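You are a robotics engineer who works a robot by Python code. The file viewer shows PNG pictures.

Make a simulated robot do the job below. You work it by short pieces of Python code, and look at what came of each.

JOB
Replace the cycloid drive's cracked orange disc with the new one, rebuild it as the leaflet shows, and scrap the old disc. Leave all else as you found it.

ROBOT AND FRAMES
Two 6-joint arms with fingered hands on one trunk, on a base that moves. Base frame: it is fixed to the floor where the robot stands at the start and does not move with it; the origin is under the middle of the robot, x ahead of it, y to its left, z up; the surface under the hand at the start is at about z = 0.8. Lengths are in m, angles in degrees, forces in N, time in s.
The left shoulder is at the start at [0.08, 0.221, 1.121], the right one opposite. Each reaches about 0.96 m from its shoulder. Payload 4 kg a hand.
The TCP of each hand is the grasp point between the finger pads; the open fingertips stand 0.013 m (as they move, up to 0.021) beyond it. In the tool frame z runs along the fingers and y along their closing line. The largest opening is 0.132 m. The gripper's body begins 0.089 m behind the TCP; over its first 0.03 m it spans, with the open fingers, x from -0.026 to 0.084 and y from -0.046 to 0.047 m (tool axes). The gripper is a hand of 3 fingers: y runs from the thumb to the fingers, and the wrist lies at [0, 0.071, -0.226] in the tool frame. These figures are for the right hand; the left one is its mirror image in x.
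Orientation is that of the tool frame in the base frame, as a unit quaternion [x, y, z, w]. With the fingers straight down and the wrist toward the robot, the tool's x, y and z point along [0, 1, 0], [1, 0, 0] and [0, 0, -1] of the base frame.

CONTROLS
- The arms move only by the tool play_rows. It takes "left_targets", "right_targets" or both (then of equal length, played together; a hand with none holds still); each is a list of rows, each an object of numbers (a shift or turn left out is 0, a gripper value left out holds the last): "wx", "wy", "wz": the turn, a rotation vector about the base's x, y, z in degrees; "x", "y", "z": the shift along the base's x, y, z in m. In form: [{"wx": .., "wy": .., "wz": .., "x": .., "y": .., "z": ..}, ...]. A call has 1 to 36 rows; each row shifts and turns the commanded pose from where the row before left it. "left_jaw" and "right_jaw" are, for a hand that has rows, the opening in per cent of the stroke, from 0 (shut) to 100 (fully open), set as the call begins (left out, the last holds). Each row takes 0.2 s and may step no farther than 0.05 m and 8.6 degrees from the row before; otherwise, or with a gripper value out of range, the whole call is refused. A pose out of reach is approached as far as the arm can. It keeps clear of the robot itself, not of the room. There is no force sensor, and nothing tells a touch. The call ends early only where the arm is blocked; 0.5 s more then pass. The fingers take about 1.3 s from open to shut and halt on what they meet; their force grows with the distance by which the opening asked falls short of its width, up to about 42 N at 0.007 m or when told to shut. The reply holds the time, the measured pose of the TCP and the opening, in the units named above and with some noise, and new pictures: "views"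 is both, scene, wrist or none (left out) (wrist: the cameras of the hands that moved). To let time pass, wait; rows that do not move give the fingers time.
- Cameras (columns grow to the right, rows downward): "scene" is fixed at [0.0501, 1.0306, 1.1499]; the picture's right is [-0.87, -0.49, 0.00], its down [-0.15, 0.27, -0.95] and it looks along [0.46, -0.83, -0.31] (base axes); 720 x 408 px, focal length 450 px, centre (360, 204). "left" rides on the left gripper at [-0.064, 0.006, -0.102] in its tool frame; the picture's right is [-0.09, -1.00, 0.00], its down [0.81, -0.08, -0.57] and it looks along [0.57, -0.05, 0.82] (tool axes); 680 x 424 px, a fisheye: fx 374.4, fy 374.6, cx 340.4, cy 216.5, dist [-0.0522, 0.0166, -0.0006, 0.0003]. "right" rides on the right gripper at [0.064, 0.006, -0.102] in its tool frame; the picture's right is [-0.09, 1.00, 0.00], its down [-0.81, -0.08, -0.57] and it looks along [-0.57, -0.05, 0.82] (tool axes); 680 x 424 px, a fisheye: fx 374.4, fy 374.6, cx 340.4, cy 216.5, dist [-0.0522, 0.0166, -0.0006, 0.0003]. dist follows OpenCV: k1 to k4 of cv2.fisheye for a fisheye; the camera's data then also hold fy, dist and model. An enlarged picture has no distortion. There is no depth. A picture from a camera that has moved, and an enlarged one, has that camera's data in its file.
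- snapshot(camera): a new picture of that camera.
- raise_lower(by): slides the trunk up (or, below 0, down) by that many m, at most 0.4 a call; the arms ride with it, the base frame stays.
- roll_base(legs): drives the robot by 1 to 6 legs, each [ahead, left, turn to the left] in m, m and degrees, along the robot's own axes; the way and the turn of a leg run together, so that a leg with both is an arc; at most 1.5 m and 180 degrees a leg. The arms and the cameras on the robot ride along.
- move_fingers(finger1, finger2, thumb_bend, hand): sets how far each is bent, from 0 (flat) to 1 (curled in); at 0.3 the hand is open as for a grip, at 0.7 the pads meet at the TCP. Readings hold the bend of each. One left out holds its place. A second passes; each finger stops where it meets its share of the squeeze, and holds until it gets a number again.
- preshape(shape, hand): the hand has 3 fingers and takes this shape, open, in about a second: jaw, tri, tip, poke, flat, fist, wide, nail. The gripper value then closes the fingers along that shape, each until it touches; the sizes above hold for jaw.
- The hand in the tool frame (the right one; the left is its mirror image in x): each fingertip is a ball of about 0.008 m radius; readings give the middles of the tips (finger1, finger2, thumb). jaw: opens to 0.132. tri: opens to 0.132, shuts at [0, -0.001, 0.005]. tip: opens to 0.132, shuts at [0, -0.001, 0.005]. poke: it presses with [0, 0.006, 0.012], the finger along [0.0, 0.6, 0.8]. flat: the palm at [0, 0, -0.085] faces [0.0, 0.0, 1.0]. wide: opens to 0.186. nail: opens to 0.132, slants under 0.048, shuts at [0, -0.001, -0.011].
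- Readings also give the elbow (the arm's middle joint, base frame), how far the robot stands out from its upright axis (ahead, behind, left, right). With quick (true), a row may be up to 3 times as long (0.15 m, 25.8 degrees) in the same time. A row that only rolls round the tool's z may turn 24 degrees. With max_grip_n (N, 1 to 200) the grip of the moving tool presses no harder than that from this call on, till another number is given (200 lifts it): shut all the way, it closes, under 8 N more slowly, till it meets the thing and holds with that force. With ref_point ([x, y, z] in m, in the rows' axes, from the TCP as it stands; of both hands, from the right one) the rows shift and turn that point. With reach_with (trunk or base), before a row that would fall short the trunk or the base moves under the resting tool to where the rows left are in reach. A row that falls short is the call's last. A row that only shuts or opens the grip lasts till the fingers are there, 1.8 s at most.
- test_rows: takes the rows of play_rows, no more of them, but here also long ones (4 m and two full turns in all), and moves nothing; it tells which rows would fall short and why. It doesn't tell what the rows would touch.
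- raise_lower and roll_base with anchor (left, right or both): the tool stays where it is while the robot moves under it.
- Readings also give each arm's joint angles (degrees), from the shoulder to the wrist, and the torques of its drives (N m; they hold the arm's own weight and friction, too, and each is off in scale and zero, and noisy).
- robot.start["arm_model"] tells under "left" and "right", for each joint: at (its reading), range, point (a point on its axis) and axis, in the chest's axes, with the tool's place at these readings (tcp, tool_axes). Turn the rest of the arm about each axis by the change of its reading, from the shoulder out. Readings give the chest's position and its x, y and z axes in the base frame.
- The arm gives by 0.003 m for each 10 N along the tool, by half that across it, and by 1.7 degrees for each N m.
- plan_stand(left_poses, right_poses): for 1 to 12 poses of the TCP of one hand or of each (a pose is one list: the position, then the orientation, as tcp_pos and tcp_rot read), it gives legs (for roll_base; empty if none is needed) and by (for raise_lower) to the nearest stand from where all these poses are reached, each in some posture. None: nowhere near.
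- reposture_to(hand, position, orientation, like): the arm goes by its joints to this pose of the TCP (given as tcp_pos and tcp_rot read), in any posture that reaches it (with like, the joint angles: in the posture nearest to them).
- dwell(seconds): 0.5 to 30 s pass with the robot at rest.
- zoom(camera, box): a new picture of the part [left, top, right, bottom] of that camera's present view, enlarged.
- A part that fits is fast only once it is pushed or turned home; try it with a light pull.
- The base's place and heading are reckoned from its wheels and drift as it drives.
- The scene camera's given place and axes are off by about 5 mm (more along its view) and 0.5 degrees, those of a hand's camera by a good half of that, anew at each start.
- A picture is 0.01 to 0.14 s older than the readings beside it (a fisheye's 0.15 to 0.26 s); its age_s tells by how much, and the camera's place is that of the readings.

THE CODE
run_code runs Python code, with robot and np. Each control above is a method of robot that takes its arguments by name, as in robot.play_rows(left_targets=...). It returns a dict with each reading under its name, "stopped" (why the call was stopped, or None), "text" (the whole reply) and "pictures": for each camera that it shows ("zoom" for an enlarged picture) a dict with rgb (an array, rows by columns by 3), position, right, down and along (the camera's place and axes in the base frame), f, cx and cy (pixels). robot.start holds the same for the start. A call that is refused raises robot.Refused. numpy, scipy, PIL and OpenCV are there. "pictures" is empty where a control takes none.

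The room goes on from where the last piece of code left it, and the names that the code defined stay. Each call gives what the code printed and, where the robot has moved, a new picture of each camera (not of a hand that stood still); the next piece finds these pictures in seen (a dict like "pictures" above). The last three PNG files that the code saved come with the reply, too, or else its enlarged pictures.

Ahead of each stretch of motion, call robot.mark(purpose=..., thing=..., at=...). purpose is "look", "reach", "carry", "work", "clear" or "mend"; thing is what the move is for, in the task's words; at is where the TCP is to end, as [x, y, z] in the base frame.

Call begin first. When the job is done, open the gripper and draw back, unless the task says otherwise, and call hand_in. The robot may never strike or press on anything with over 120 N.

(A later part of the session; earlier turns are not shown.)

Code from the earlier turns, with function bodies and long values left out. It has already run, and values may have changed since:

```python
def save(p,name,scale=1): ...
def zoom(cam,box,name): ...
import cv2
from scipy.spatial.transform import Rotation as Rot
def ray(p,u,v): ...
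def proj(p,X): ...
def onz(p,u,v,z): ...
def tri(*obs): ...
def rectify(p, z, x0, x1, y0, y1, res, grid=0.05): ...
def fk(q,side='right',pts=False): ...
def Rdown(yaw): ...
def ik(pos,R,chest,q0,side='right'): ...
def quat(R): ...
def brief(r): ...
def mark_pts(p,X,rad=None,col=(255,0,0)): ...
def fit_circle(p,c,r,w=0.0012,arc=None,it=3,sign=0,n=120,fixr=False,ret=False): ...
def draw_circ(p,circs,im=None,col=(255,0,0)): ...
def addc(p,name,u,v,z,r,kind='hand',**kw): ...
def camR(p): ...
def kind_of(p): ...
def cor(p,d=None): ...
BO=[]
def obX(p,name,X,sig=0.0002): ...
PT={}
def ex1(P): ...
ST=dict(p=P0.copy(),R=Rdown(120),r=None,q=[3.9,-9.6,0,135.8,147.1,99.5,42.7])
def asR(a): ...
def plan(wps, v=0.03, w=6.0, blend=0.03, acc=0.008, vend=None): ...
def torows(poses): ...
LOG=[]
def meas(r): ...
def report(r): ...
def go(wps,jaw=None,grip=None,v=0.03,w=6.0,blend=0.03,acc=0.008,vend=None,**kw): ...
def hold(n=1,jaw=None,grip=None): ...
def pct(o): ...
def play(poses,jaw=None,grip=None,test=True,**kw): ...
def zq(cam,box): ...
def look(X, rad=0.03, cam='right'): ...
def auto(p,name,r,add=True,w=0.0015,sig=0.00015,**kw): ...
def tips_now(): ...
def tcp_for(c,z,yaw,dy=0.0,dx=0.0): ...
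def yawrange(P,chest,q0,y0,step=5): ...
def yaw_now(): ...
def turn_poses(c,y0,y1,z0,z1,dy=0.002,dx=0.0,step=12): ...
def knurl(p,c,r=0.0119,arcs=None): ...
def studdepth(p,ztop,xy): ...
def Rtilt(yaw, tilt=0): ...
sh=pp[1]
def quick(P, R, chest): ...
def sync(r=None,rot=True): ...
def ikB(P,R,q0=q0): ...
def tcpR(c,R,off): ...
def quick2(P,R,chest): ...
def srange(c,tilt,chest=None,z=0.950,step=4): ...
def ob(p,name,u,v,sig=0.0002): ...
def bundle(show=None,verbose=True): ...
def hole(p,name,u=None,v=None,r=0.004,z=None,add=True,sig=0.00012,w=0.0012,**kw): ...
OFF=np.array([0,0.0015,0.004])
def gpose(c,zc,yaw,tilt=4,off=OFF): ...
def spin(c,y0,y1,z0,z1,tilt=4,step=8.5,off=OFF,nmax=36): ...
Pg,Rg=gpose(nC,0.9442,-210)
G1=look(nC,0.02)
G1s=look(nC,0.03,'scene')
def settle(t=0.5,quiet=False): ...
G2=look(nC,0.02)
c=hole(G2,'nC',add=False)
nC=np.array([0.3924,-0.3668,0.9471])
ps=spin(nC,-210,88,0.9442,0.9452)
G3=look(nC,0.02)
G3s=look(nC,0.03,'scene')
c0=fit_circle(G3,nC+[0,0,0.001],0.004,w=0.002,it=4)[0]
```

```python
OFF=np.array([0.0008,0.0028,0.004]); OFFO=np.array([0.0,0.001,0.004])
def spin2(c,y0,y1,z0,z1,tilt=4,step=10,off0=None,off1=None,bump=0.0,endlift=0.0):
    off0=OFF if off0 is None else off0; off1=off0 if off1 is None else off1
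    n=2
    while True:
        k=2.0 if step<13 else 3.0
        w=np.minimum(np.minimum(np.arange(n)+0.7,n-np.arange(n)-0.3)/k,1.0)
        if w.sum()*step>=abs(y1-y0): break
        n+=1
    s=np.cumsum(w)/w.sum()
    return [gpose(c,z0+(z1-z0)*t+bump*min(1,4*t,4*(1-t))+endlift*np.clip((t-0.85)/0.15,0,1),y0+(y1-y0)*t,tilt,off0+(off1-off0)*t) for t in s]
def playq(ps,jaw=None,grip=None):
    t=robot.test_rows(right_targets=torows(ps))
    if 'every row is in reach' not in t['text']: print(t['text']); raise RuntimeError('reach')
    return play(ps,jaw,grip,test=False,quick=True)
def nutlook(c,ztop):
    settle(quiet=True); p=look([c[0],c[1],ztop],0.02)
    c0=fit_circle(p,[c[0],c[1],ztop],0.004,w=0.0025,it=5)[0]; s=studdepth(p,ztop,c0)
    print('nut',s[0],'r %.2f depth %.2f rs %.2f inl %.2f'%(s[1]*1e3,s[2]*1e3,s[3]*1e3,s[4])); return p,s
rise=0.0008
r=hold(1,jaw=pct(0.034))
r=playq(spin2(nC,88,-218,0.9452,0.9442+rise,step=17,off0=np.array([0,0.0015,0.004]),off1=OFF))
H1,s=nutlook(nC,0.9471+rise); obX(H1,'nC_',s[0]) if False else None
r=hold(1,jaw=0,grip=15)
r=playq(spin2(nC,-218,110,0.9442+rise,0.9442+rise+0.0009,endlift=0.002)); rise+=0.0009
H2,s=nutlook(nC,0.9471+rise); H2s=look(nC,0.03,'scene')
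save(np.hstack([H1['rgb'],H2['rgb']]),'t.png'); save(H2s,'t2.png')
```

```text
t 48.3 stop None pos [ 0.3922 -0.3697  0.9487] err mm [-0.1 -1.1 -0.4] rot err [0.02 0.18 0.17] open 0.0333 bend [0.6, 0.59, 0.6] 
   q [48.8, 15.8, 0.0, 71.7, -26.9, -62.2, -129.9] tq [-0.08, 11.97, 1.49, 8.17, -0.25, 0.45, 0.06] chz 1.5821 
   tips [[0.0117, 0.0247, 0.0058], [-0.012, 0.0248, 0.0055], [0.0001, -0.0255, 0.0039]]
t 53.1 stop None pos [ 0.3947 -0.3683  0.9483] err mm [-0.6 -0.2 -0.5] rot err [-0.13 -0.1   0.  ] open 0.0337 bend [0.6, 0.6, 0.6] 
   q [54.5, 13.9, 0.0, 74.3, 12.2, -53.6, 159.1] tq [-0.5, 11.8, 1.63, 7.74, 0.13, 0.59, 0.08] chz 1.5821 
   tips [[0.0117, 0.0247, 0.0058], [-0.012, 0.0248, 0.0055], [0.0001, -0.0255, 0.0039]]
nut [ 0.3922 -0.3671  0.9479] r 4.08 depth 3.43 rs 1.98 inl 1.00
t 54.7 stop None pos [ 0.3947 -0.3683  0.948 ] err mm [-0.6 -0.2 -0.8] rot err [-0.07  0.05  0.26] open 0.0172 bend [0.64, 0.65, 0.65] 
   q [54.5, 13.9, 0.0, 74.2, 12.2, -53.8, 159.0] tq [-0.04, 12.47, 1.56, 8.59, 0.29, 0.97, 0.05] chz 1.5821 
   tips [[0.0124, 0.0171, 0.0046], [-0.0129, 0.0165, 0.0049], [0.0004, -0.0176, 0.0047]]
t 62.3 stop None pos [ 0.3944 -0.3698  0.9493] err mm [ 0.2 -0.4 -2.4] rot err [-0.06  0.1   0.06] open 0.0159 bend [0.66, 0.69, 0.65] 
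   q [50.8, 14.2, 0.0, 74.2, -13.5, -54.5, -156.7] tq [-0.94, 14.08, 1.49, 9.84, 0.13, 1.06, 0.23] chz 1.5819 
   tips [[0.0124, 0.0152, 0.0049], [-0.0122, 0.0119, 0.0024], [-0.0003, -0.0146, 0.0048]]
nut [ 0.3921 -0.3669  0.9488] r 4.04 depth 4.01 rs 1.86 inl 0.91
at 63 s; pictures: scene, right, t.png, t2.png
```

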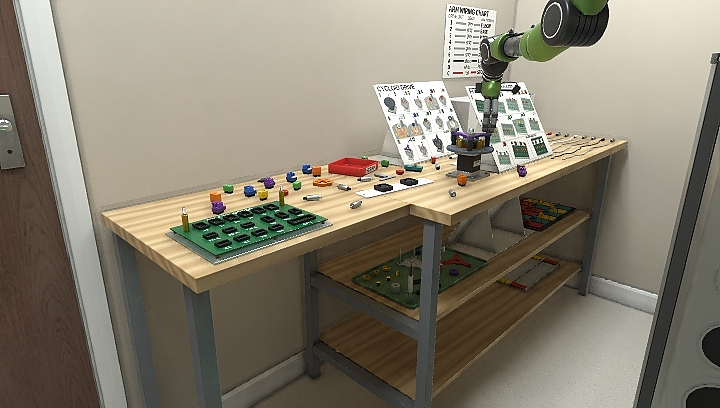

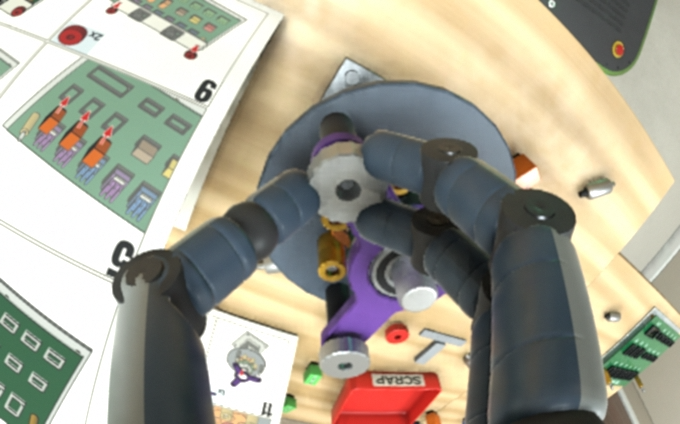

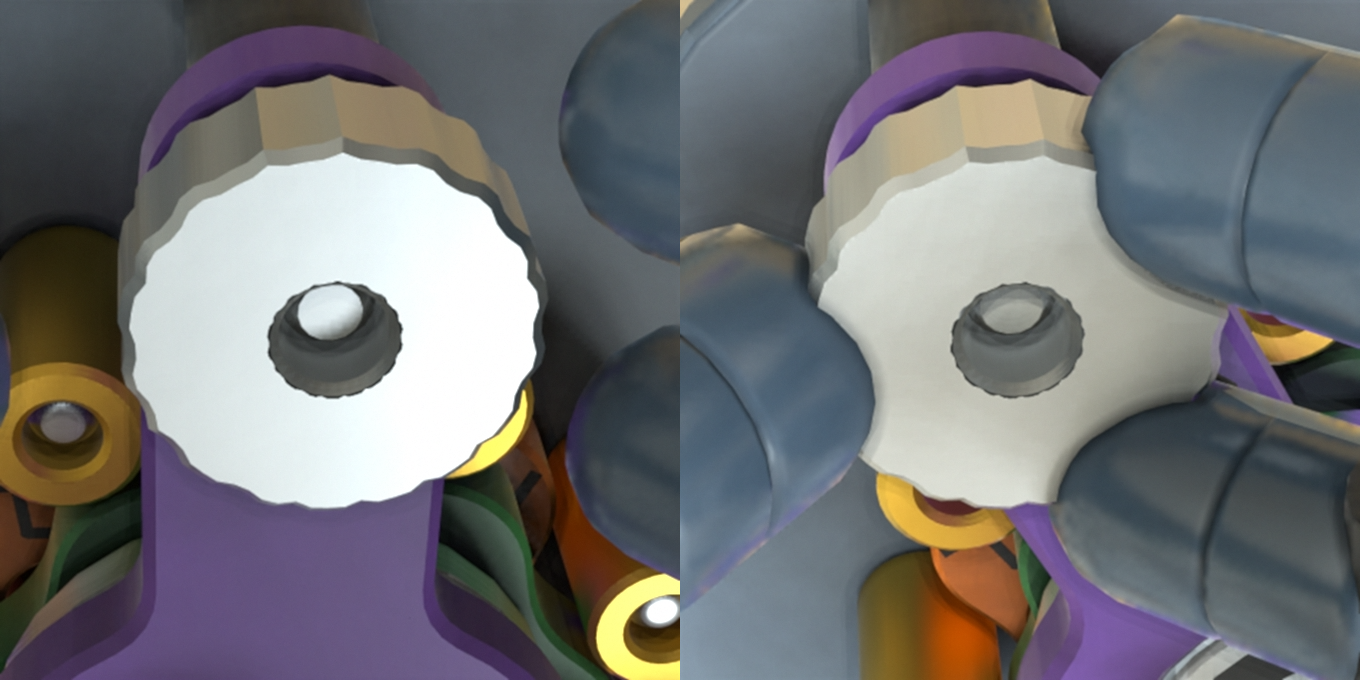

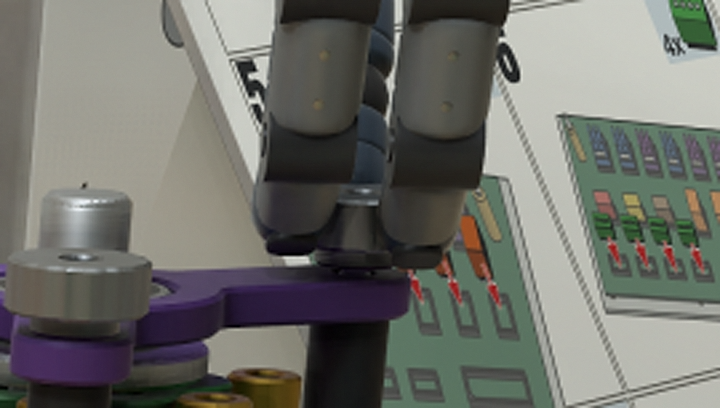

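```python
ZT=0.9471
def zc_for(rise): return max(0.9442,ZT+rise-0.0045)
def zerr(): return (meas(ST['r'])[0]-ST['p'])[2]*1e3
def unscrew_stroke(c,rise,ya,yb,tilt=4,first=False,grip=15,endlift=0.002):
    if not first:
        z_now=(ST['p']+ST['R']@OFF)[2]
        hold(1,jaw=pct(0.034))
        playq(spin2(c,yb,ya,z_now,zc_for(rise),tilt=tilt,step=17))
    hold(1,jaw=0,grip=grip)
    d=abs(yb-ya)/360*0.001; z0=zc_for(rise)
    playq(spin2(c,ya,yb,z0,z0+d,tilt=tilt,endlift=endlift)); settle(quiet=True)
    print('>>> rise now %.1f zerr %.1f'%((rise+d)*1e3,zerr()))
    return rise+d
import io,contextlib
def quietly(fn,*a,**k):
    buf=io.StringIO()
    try:
        with contextlib.redirect_stdout(buf): out=fn(*a,**k)
    except BaseException:
        print(buf.getvalue()); raise
    L=buf.getvalue().splitlines()
    print('\n'.join(l for l in L if l.startswith('>>>') or (l.startswith('t ') and 'stop None' not in l))); print('\n'.join(L[-4:-1]))
    return out
ims=[];ims2=[]
for i in range(2):
    rise=quietly(unscrew_stroke,nC,rise,-218,110)
    ims.append(look([nC[0],nC[1],ZT+rise],0.02)['rgb']); ims2.append(look(nC,0.03,'scene')['rgb'])
    if zerr()>-1.2: break
save(np.hstack(ims),'t.png'); save(np.hstack(ims2),'t2.png')
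```

```text
>>> rise now 2.6 zerr -4.8
t 77.8 stop None pos [ 0.3946 -0.3716  0.9462] err mm [ 0.4 -2.2 -4.8] rot err [-0.08  0.2   0.29] open 0.0139 bend [0.66, 0.69, 0.66] 
   q [51.0, 14.3, 0.0, 73.7, -13.4, -54.1, -157.0] tq [0.31, 10.29, 1.63, 7.52, 0.07, -0.3, -0.04] chz 1.5825 
   tips [[0.0121, 0.0146, 0.0049], [-0.0125, 0.0096, 0.0044], [-0.0004, -0.0112, 0.0017]]
>>> rise now 3.5 zerr -2.6
t 93.5 stop None pos [ 0.3953 -0.3701  0.9493] err mm [ 1.1 -0.7 -2.6] rot err [0.01 0.34 0.18] open 0.0146 bend [0.65, 0.69, 0.66] 
   q [50.9, 14.4, 0.0, 73.8, -13.5, -54.4, -156.8] tq [-0.4, 9.7, 1.52, 7.66, 0.03, -0.21, -0.01] chz 1.5811 
   tips [[0.0126, 0.0159, 0.0044], [-0.012, 0.0095, 0.0038], [-0.0008, -0.0133, 0.0034]]
at 94 s; pictures: scene, t.png, t2.png
```

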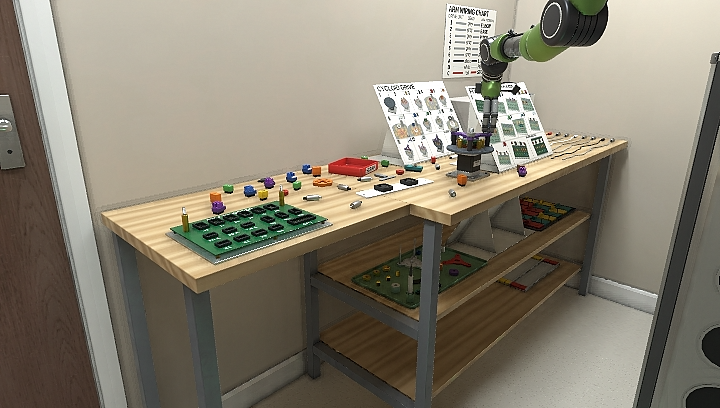

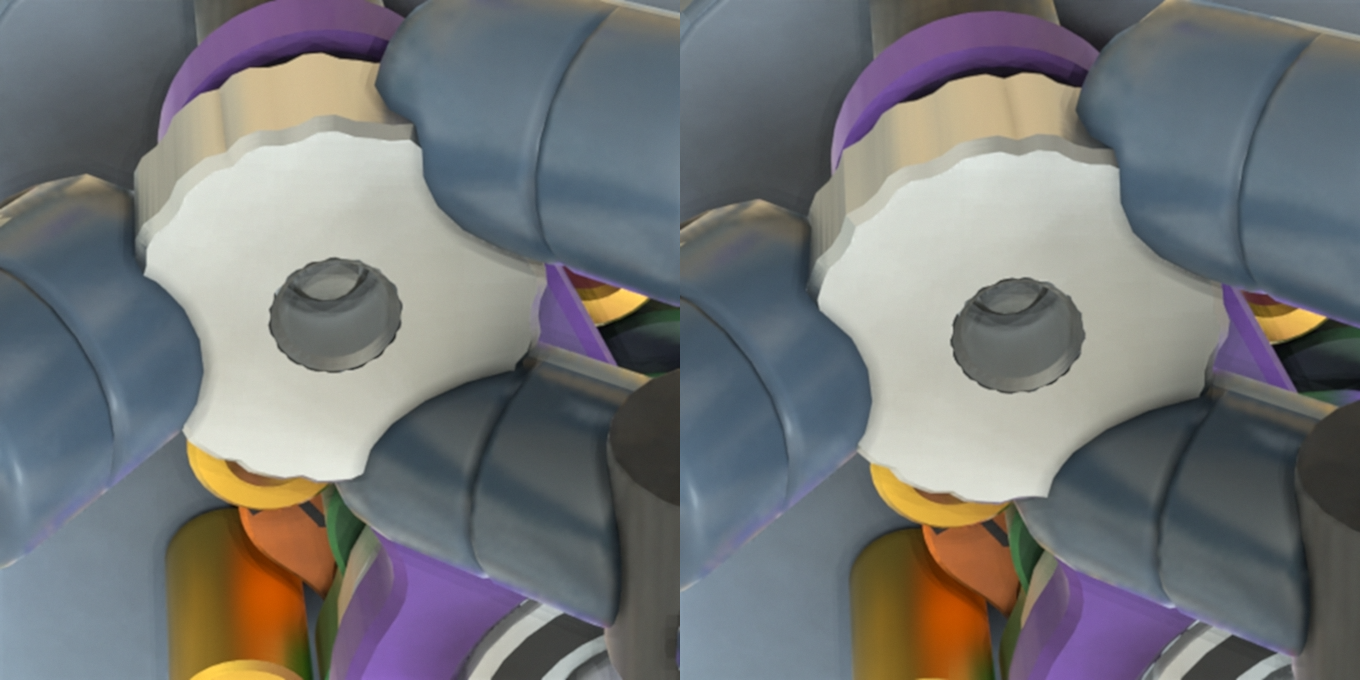

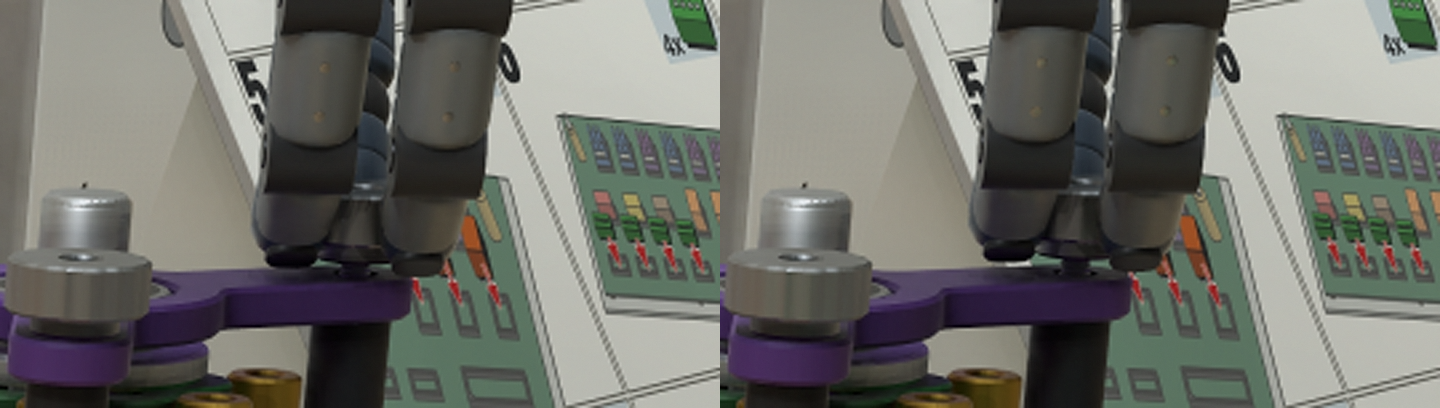

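```python
ims=[];ims2=[]
for i in range(2):
    rise=quietly(unscrew_stroke,nC,rise,-218,110,grip=10)
    ims.append(look([nC[0],nC[1],ZT+rise],0.02)['rgb']); ims2.append(look(nC,0.03,'scene')['rgb'])
    if zerr()>-1.2: break
save(np.hstack(ims),'t.png'); save(np.hstack(ims2),'t2.png')
```

```text
>>> rise now 4.4 zerr -3.3
t 109.0 stop None pos [ 0.3939 -0.3701  0.9495] err mm [-0.3 -0.7 -3.3] rot err [ 0.03  0.23 -0.05] open 0.0117 bend [0.66, 0.69, 0.66] 
   q [50.9, 14.3, 0.0, 74.0, -13.6, -54.6, -156.5] tq [-0.92, 10.39, 1.58, 8.39, 0.15, 0.21, 0.17] chz 1.5828 
   tips [[0.0122, 0.0139, 0.006], [-0.0127, 0.011, 0.0045], [-0.0003, -0.0132, 0.0023]]
>>> rise now 5.3 zerr -5.4
t 124.9 stop None pos [ 0.3947 -0.3695  0.9483] err mm [ 0.5 -0.1 -5.4] rot err [-0.12  0.44  0.07] open 0.0121 bend [0.66, 0.68, 0.66] 
   q [50.8, 14.3, 0.0, 73.9, -13.8, -54.5, -156.5] tq [-1.17, 11.79, 1.64, 8.08, 0.39, 0.12, 0.2] chz 1.5818 
   tips [[0.0125, 0.0136, 0.0049], [-0.0123, 0.0124, 0.0055], [0.0004, -0.0132, 0.0028]]
at 125 s; pictures: scene, t.png, t2.png
```

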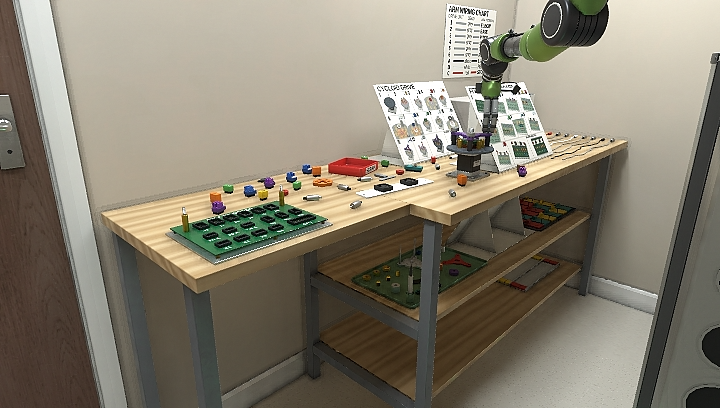

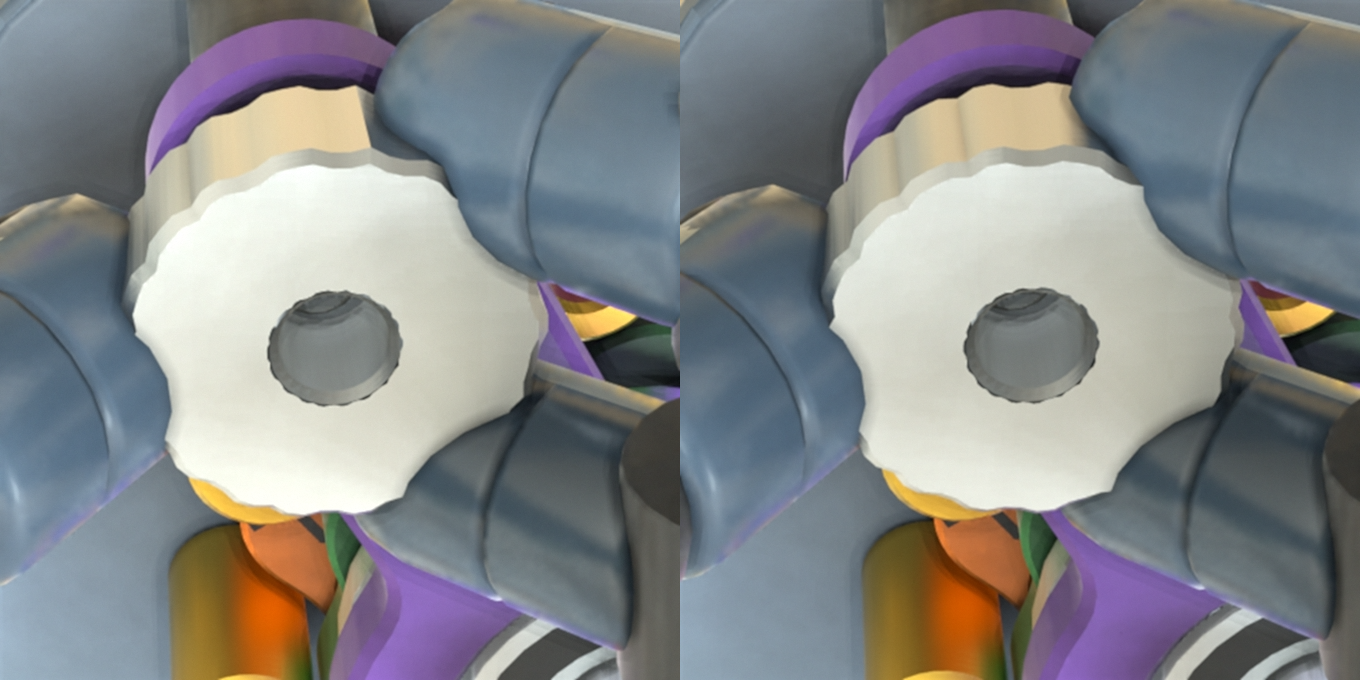

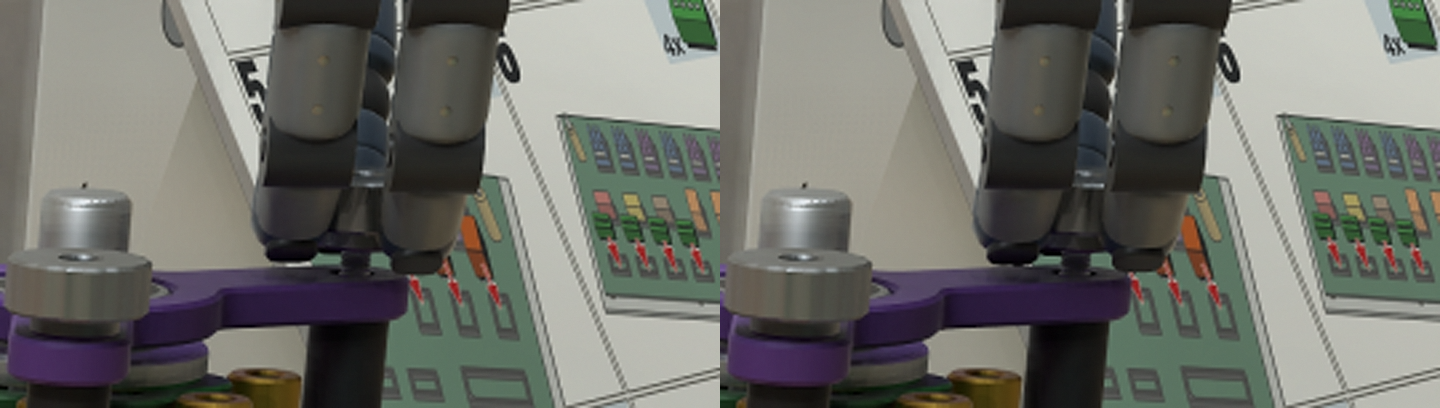

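```python
r=hold(1,jaw=pct(0.034)); settle()
J1=look([nC[0],nC[1],ZT+0.0045],0.02); J1s=look(nC,0.02,'scene')
c0,r0,i0=fit_circle(J1,[nC[0],nC[1],ZT+0.0045],0.004,w=0.0025,it=5); print(c0,r0,i0)
ims=[]
for p,z in ((G2,ZT),(H1,ZT+0.0008),(J1,ZT+0.0045)):
    c=fit_circle(p,[nC[0],nC[1],z],0.004,w=0.0025,it=5)[0]; ims.append(cv2.resize(knurl(p,c),(1440,150),interpolation=cv2.INTER_CUBIC))
im=np.vstack(ims); im[:,::80]=(255,0,0); save(im,'k.png')
save(J1,'t.png'); save(J1s,'t2.png',1.5)
```

```text
t 126.8 stop None pos [ 0.3943 -0.3699  0.9487] err mm [ 0.1 -0.5 -5. ] rot err [-0.1   0.33 -0.16] open 0.0351 bend [0.6, 0.6, 0.59] 
   q [50.7, 14.2, 0.0, 73.9, -13.8, -54.4, -156.3] tq [-0.13, 11.98, 1.48, 7.89, -0.23, 0.63, 0.14] chz 1.5826 
   tips [[0.0115, 0.0249, 0.0047], [-0.0121, 0.0232, 0.0051], [-0.0002, -0.0252, 0.0044]]
t 127.3 stop None pos [ 0.3944 -0.3701  0.9486] err mm [ 0.2 -0.7 -5.1] rot err [-0.08  0.21 -0.05] open 0.0351 bend [0.6, 0.6, 0.59] 
   q [50.8, 14.3, 0.0, 73.9, -13.8, -54.4, -156.3] tq [-0.05, 11.84, 1.64, 8.34, -0.15, 0.63, 0.11] chz 1.5826 
   tips [[0.0115, 0.0249, 0.0047], [-0.0121, 0.0232, 0.0051], [-0.0002, -0.0252, 0.0044]]
[ 0.3914 -0.3671  0.9516] 0.004027634951100576 1.0
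at 127 s; pictures: scene, right, k.png, t.png, t2.png
```

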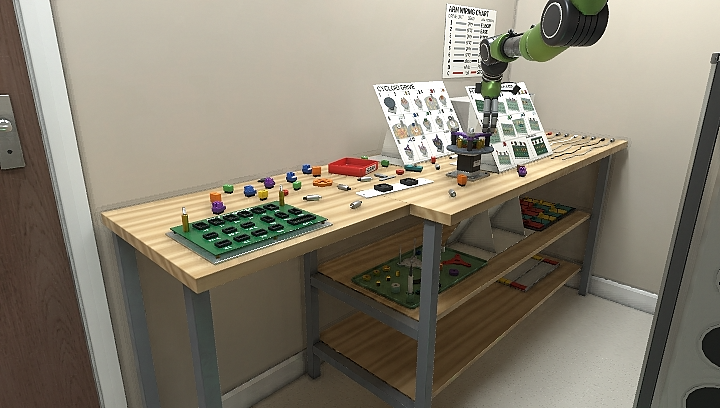

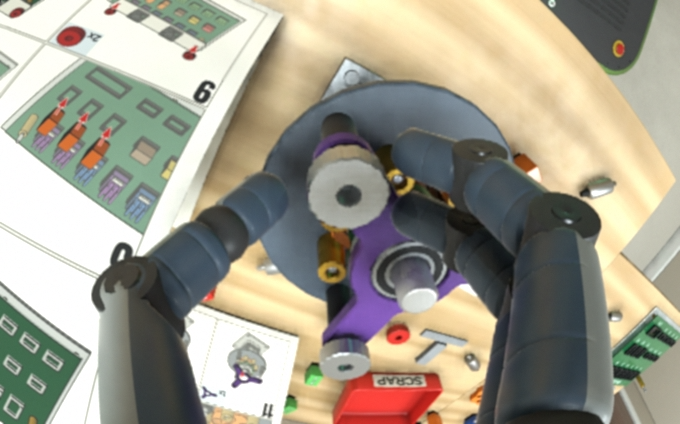

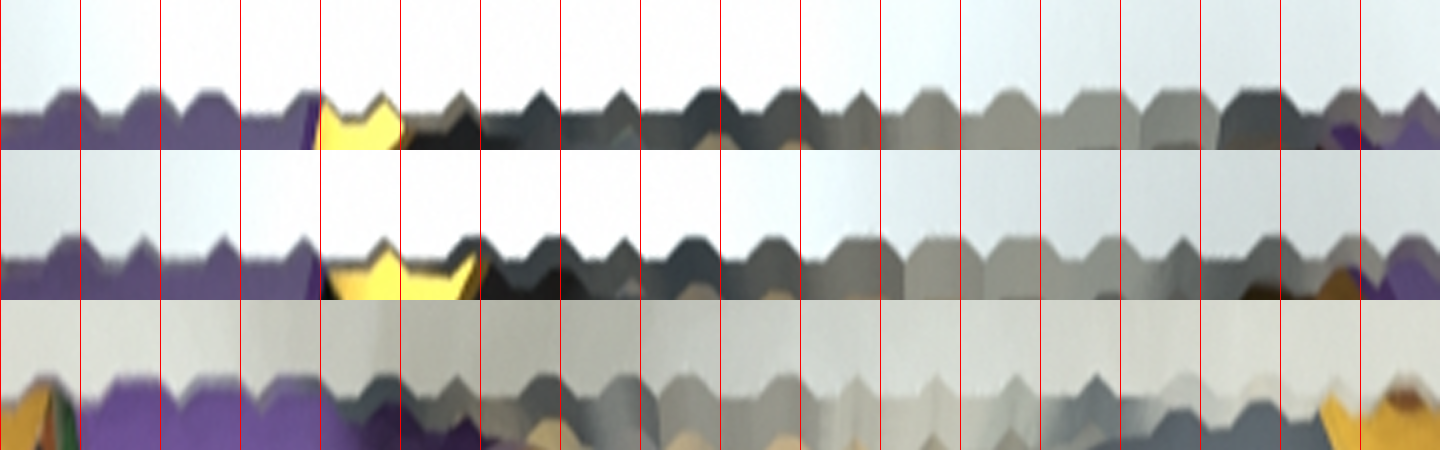

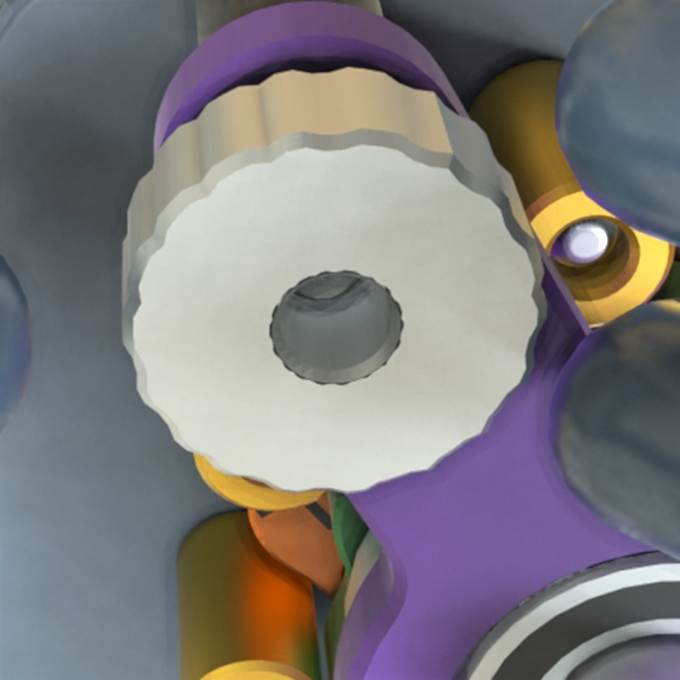

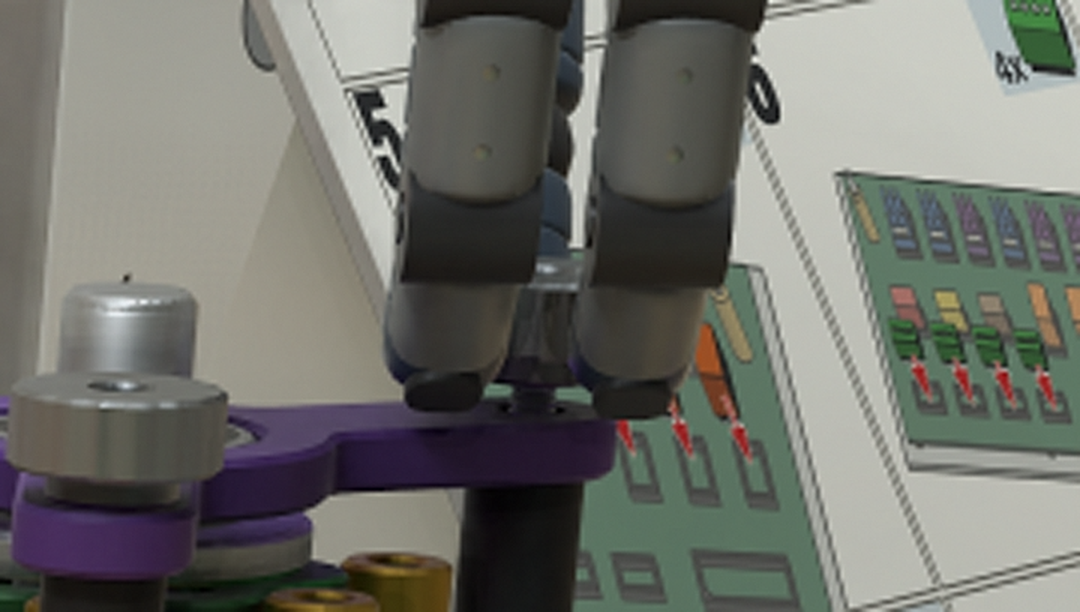

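```python
for c,R,r in LOG[-24:]: print(r['clock'],((meas(r)[0]-c)*1e3).round(1),r['right_opening'])
```

```text
46.4 [ 1.7 -2.3 -1. ] 0.0154
46.9 [ 1.6 -2.3 -1. ] 0.0154
48.3 [-0.1 -1.1 -0.4] 0.0333
53.1 [-0.6 -0.2 -0.5] 0.0337
54.7 [-0.6 -0.2 -0.8] 0.0172
62.3 [ 0.2 -0.4 -2.4] 0.0159
64.1 [ 0.4 -0.2 -0.9] 0.0334
69.1 [ 0.9 -0.1 -1.8] 0.0338
70.3 [ 0.7  0.4 -2. ] 0.0187
77.8 [ 0.4 -2.2 -4.8] 0.0139
79.6 [-0.1  0.1 -1.5] 0.0354
84.7 [-0.6 -0.2 -1.9] 0.0348
85.9 [ 2.   0.2 -1.7] 0.0183
93.5 [ 1.1 -0.7 -2.6] 0.0146
95.3 [ 1.8  0.3 -4. ] 0.0345
100.2 [-0.9 -0.3 -3.9] 0.0332
101.5 [-0.7  0.2 -4.2] 0.0172
109.0 [-0.3 -0.7 -3.3] 0.0117
110.8 [ 0.3  0.  -3.9] 0.0333
115.8 [ 0.4 -0.  -2.8] 0.0343
117.3 [-0.1  0.7 -3.7] 0.0167
124.9 [ 0.5 -0.1 -5.4] 0.0121
126.8 [ 0.1 -0.5 -5. ] 0.0351
127.3 [ 0.2 -0.7 -5.1] 0.0351
at 127 s; pictures: none, as the robot has not moved
```

```python
def resync(th=0.0006):
    P,R=meas(ST['r']); e=P-ST['p']
    ST['p']=ST['p']+np.where(np.abs(e)>th,e-np.sign(e)*0.0002,0)
    w=Rot.from_matrix(R@ST['R'].T).as_rotvec()
    if np.linalg.norm(w)>np.radians(0.6): ST['R']=R
resync()
nC=np.array([0.3920,-0.3669,0.9471])
robot.mark(purpose='carry',thing='right-hand nut',at=[0.298,-0.287,0.817])
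go([gpose(nC,0.9511-0.0037,110)],acc=0.002)
hold(1,jaw=0,grip=8); 
Pg=ST['p'].copy()
go([(Pg+[0,0,0.016],None)],v=0.005,acc=0.002); settle()
K1=look(ST['p'],0.025); K1s=look(nC,0.03,'scene'); save(K1,'t.png'); save(K1s,'t2.png',1.5)
```

```text
t 128.2 stop None pos [ 0.3919 -0.3677  0.9518] err mm [-0.7  0.9  0.5] rot err [-0.06  0.1  -0.05] open 0.0351 bend [0.6, 0.6, 0.59] 
   q [50.9, 13.8, 0.0, 75.1, -13.6, -55.0, -156.6] tq [0.09, 11.36, 1.52, 8.61, -0.1, 0.5, 0.04] chz 1.5826 
   tips [[0.0115, 0.0249, 0.0047], [-0.0121, 0.0232, 0.0051], [-0.0002, -0.0252, 0.0044]]
t 129.6 stop None pos [ 0.3919 -0.3676  0.9517] err mm [-0.7  1.   0.4] rot err [-0.1   0.33 -0.05] open 0.0214 bend [0.66, 0.66, 0.62] 
   q [50.8, 13.8, 0.0, 75.1, -13.6, -55.1, -156.6] tq [0.12, 12.22, 1.58, 8.19, -0.11, 0.69, 0.05] chz 1.5826 
   tips [[0.0122, 0.0161, 0.0051], [-0.0122, 0.0153, 0.0044], [0.0001, -0.02, 0.0037]]
t 131.2 stop None pos [ 0.3922 -0.3665  0.9682] err mm [-0.4  2.1  0.9] rot err [-0.21  0.31 -0.04] open 0.0196 bend [0.66, 0.66, 0.63] 
   q [50.7, 13.3, 0.0, 78.4, -13.3, -57.9, -157.3] tq [0.13, 11.5, 1.54, 8.4, -0.11, 0.59, 0.03] chz 1.5826 
   tips [[0.0118, 0.0153, 0.0049], [-0.0122, 0.0153, 0.0044], [0.0001, -0.02, 0.0037]]
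t 131.7 stop None pos [ 0.3921 -0.3666  0.9681] err mm [-0.5  2.   0.8] rot err [-0.08  0.22 -0.16] open 0.0196 bend [0.66, 0.66, 0.63] 
   q [50.8, 13.4, 0.0, 78.3, -13.2, -57.9, -157.3] tq [-0.25, 12.33, 1.48, 8.18, -0.12, 0.67, 0.07] chz 1.5826 
   tips [[0.0118, 0.0153, 0.0049], [-0.0122, 0.0153, 0.0044], [0.0001, -0.02, 0.0037]]
at 132 s; pictures: scene, right, t.png, t2.png
```

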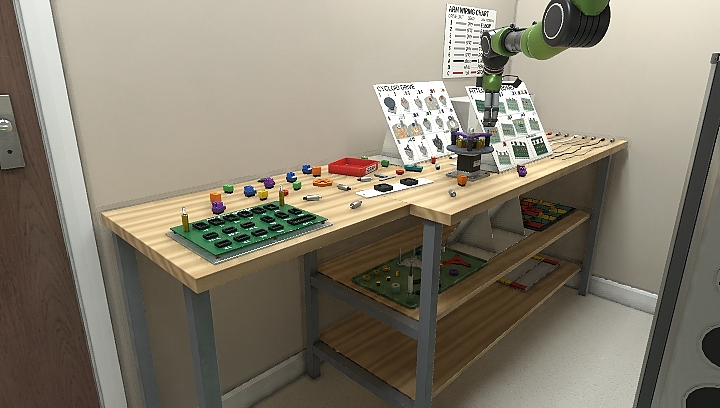

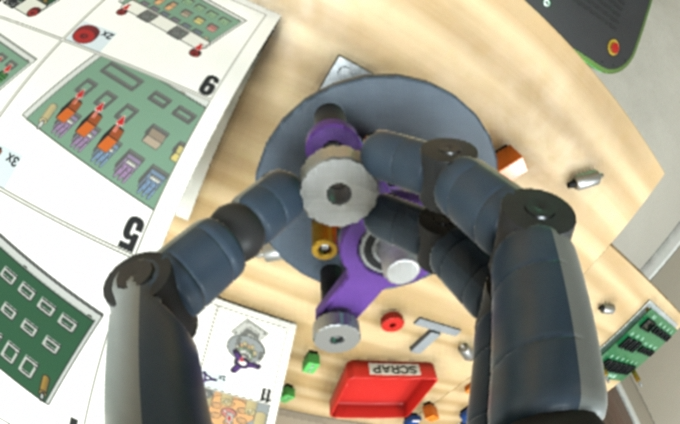

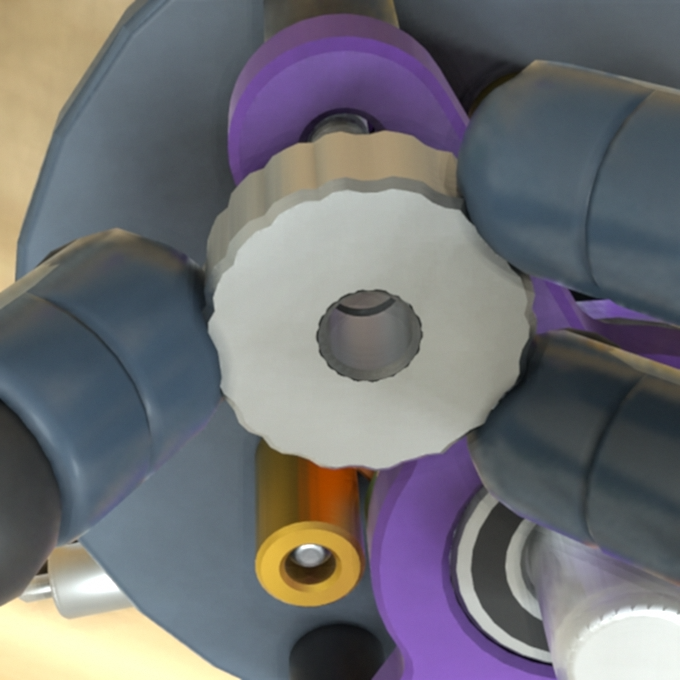

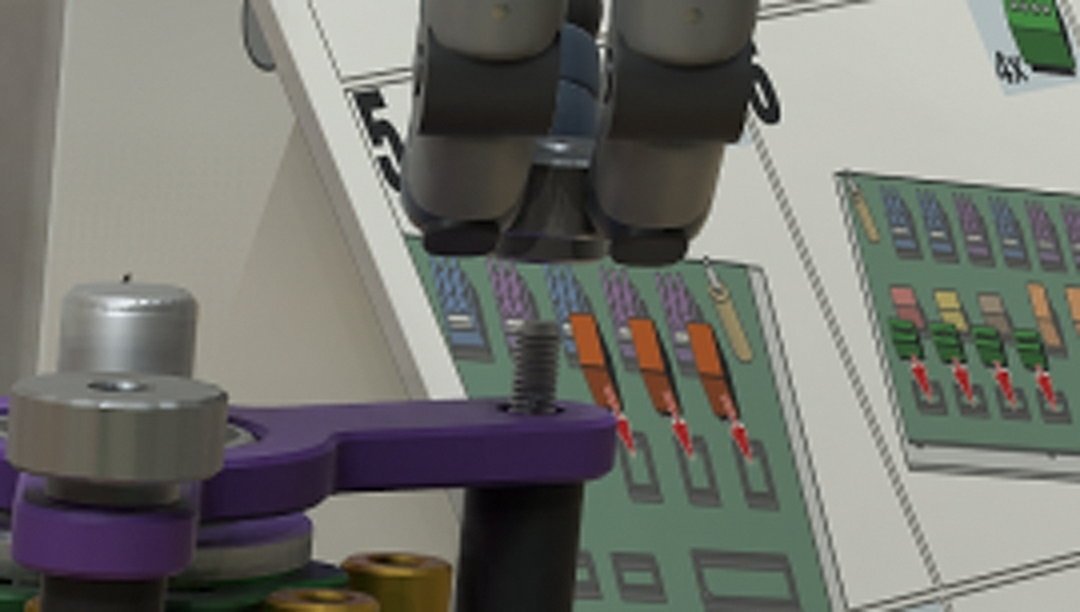

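```python
ZB=0.8032
def uv(u,v): return np.array([0.9659*u+0.2588*v,-0.2588*u+0.9659*v])
PARK={'nC':uv(0.364,-0.20),'nB':uv(0.364,-0.135),'nA':uv(0.364,-0.07)}
p=PARK['nC']; Rk=Rtilt(105,4)
go([([0.375,-0.355,0.982],None),([p[0],p[1],0.965],Rk),([p[0],p[1],ZB+0.0141+0.004],Rk)],v=0.03,acc=0.007,vend=0.004,blend=0.04); settle()
K2=look(ST['p'],0.04); K2s=look(ST['p'],0.025,'scene'); save(K2,'t.png'); save(K2s,'t2.png',1.5)
```

```text
t 135.1 stop None pos [ 0.3001 -0.2874  0.8212] err mm [ 0.3 -0.  -0.1] rot err [-0.06 -0.07 -0.05] open 0.0196 bend [0.66, 0.66, 0.63] 
   q [53.6, 0.6, 0.0, 68.7, -20.6, -37.0, -145.7] tq [-0.15, 7.06, 1.3, 7.2, -0.24, 0.69, 0.12] chz 1.5826 
   tips [[0.0118, 0.0153, 0.0049], [-0.0122, 0.0153, 0.0044], [-0.0003, -0.0195, 0.0029]]
t 135.6 stop None pos [ 0.3002 -0.2875  0.8214] err mm [ 0.4 -0.1  0.1] rot err [-0.08  0.04 -0.05] open 0.0196 bend [0.66, 0.66, 0.63] 
   q [53.6, 0.6, 0.0, 68.8, -20.7, -37.0, -145.7] tq [-0.03, 6.51, 1.5, 7.87, -0.14, 0.54, 0.06] chz 1.5826 
   tips [[0.0118, 0.0153, 0.0049], [-0.0122, 0.0153, 0.0044], [-0.0003, -0.0195, 0.0029]]
at 136 s; pictures: scene, right, t.png, t2.png
```

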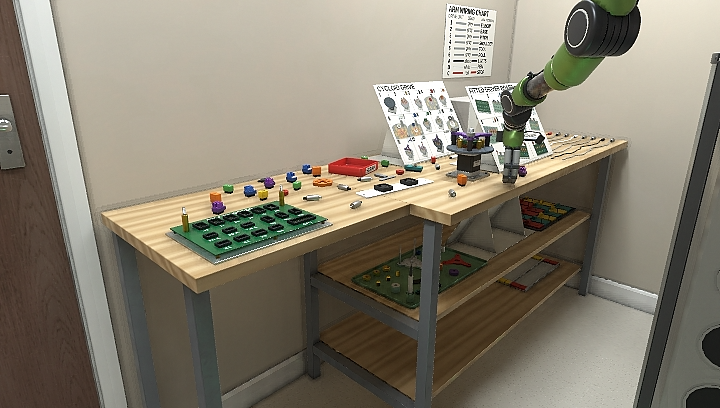

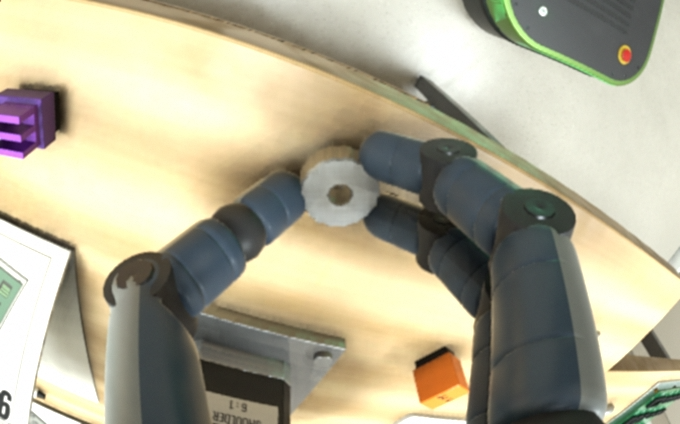

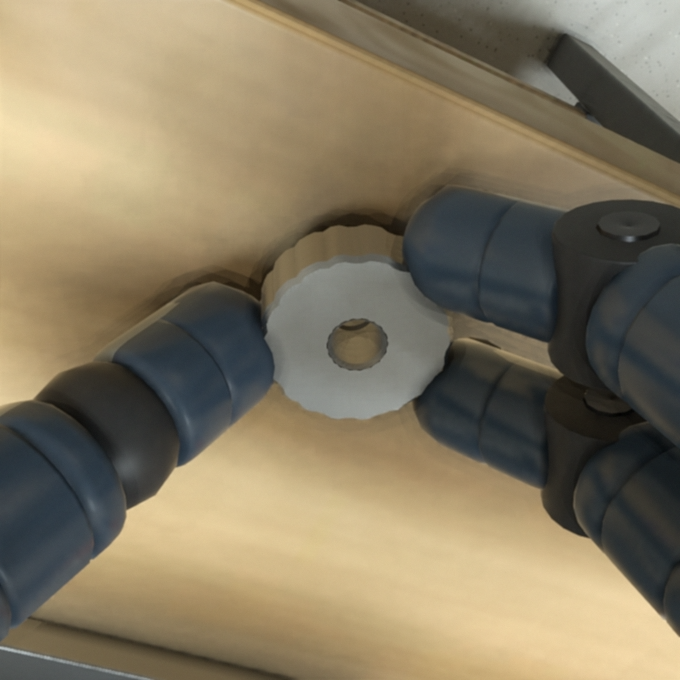

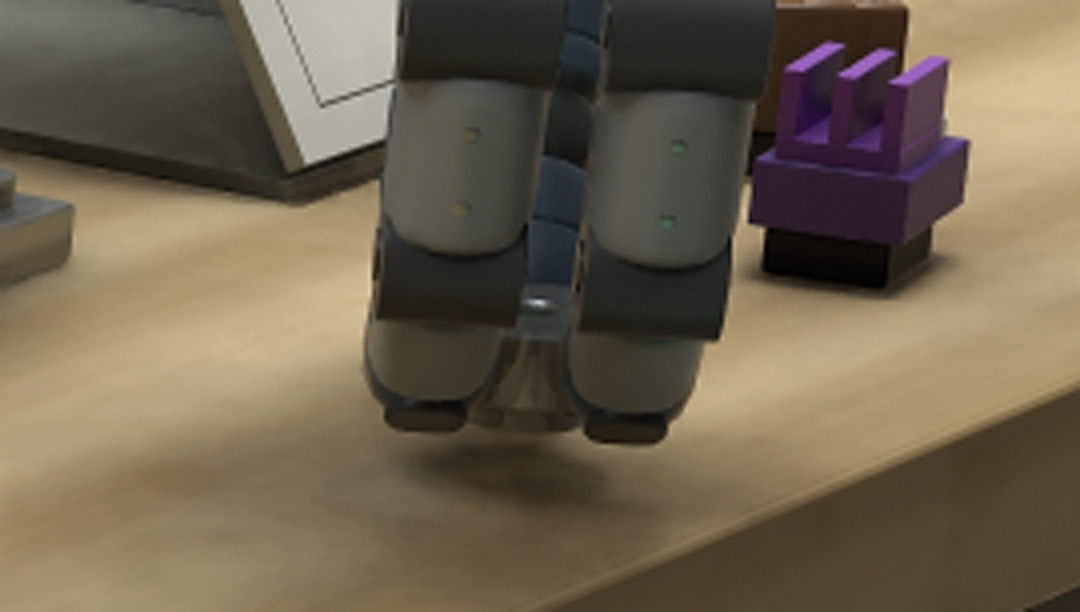

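```python
go([(ST['p']-[0,0,0.0043],None)],acc=0.002)
robot.mark(purpose='clear',thing='right-hand nut',at=ST['p'].tolist())
hold(1,jaw=pct(0.034)); settle()
K3=look(ST['p'],0.025); c,r_,i_=fit_circle(K3,np.r_[ST['p'][:2],ZB+0.0135],0.004,w=0.003,it=5); print(c,r_,i_)
PARKED={'nC':dict(c=c,pose=meas(ST['r']),pic=K3)}
save(draw_circ(K3,[(c,r_)]),'t.png')
nB=PT['nB'].copy(); chn=np.array(ST['r']['chest position'])
for dz in (0.03,0.04,0.05,0.06):
    ch=chn-[0,0,dz]; s=ch+sh; az=np.degrees(np.arctan2(nB[1]-s[1],nB[0]-s[0]))
    for z in (0.944,0.948,0.96):
        P,R=gpose(nB,z,az); q,e=ik(P,R,ch,[-az,45,0,30,0,-110,0]); print(dz,z,round(az),q.round(0),round(e,4))
```

```text
t 136.5 stop None pos [ 0.3007 -0.2869  0.8161] err mm [ 0.9  0.5 -0.9] rot err [-0.08  0.04 -0.05] open 0.0196 bend [0.66, 0.66, 0.63] 
   q [53.6, 0.9, 0.0, 67.6, -21.1, -36.3, -145.3] tq [0.0, 7.3, 1.73, 7.62, -0.21, 0.63, 0.11] chz 1.5826 
   tips [[0.0118, 0.0153, 0.0049], [-0.0122, 0.0153, 0.0044], [-0.0003, -0.0195, 0.0029]]
t 137.6 stop None pos [ 0.2996 -0.2855  0.8159] err mm [-0.2  1.9 -1.1] rot err [-0.08  0.04 -0.05] open 0.0342 bend [0.6, 0.6, 0.59] 
   q [53.6, 0.8, 0.0, 67.7, -21.1, -36.2, -145.2] tq [-0.03, 6.18, 1.49, 7.42, -0.15, 0.58, 0.06] chz 1.5826 
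   tips [[0.0124, 0.0247, 0.0056], [-0.0122, 0.0241, 0.0044], [-0.0001, -0.026, 0.004]]
t 138.1 stop None pos [ 0.2996 -0.2855  0.8158] err mm [-0.2  1.9 -1.2] rot err [-0.08  0.04 -0.05] open 0.0342 bend [0.6, 0.6, 0.59] 
   q [53.6, 0.8, 0.0, 67.7, -21.1, -36.2, -145.2] tq [-0.06, 6.53, 1.29, 7.04, -0.1, 0.57, 0.05] chz 1.5826 
   tips [[0.0124, 0.0247, 0.0056], [-0.0124, 0.0248, 0.0048], [-0.0001, -0.026, 0.004]]
[ 0.2973 -0.2851  0.8167] 0.003969785953846648 1.0
0.03 0.944 -43 [  43.   53.    0.   12.   -0. -101.   -0.] 0.0017
0.03 0.948 -43 [  43.   53.    0.   12.   -0. -101.   -0.] 0.0003
0.03 0.96 -43 [  43.   47.    0.   26.   -0. -110.   -0.] 0.0
0.04 0.944 -43 [  43.   49.    0.   22.   -0. -107.   -0.] 0.0
0.04 0.948 -43 [  43.   48.    0.   25.   -0. -109.   -0.] 0.0
0.04 0.96 -43 [  43.   45.    0.   32.   -0. -113.   -0.] 0.0
0.05 0.944 -43 [  43.   46.    0.   29.   -0. -111.   -0.] 0.0
0.05 0.948 -43 [  43.   46.    0.   31.   -0. -113.   -0.] 0.0
0.05 0.96 -43 [  43.   45.    0.   33.   -0. -115.   -0.] 0.0022
0.06 0.944 -43 [  43.   45.    0.   34.   -0. -114.   -0.] 0.0
0.06 0.948 -43 [  43.   45.    0.   34.   -0. -115.   -0.] 0.0011
0.06 0.96 -43 [  43.   47.    0.   30.   -0. -115.   -0.] 0.0077
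at 138 s; pictures: scene, right, t.png
```

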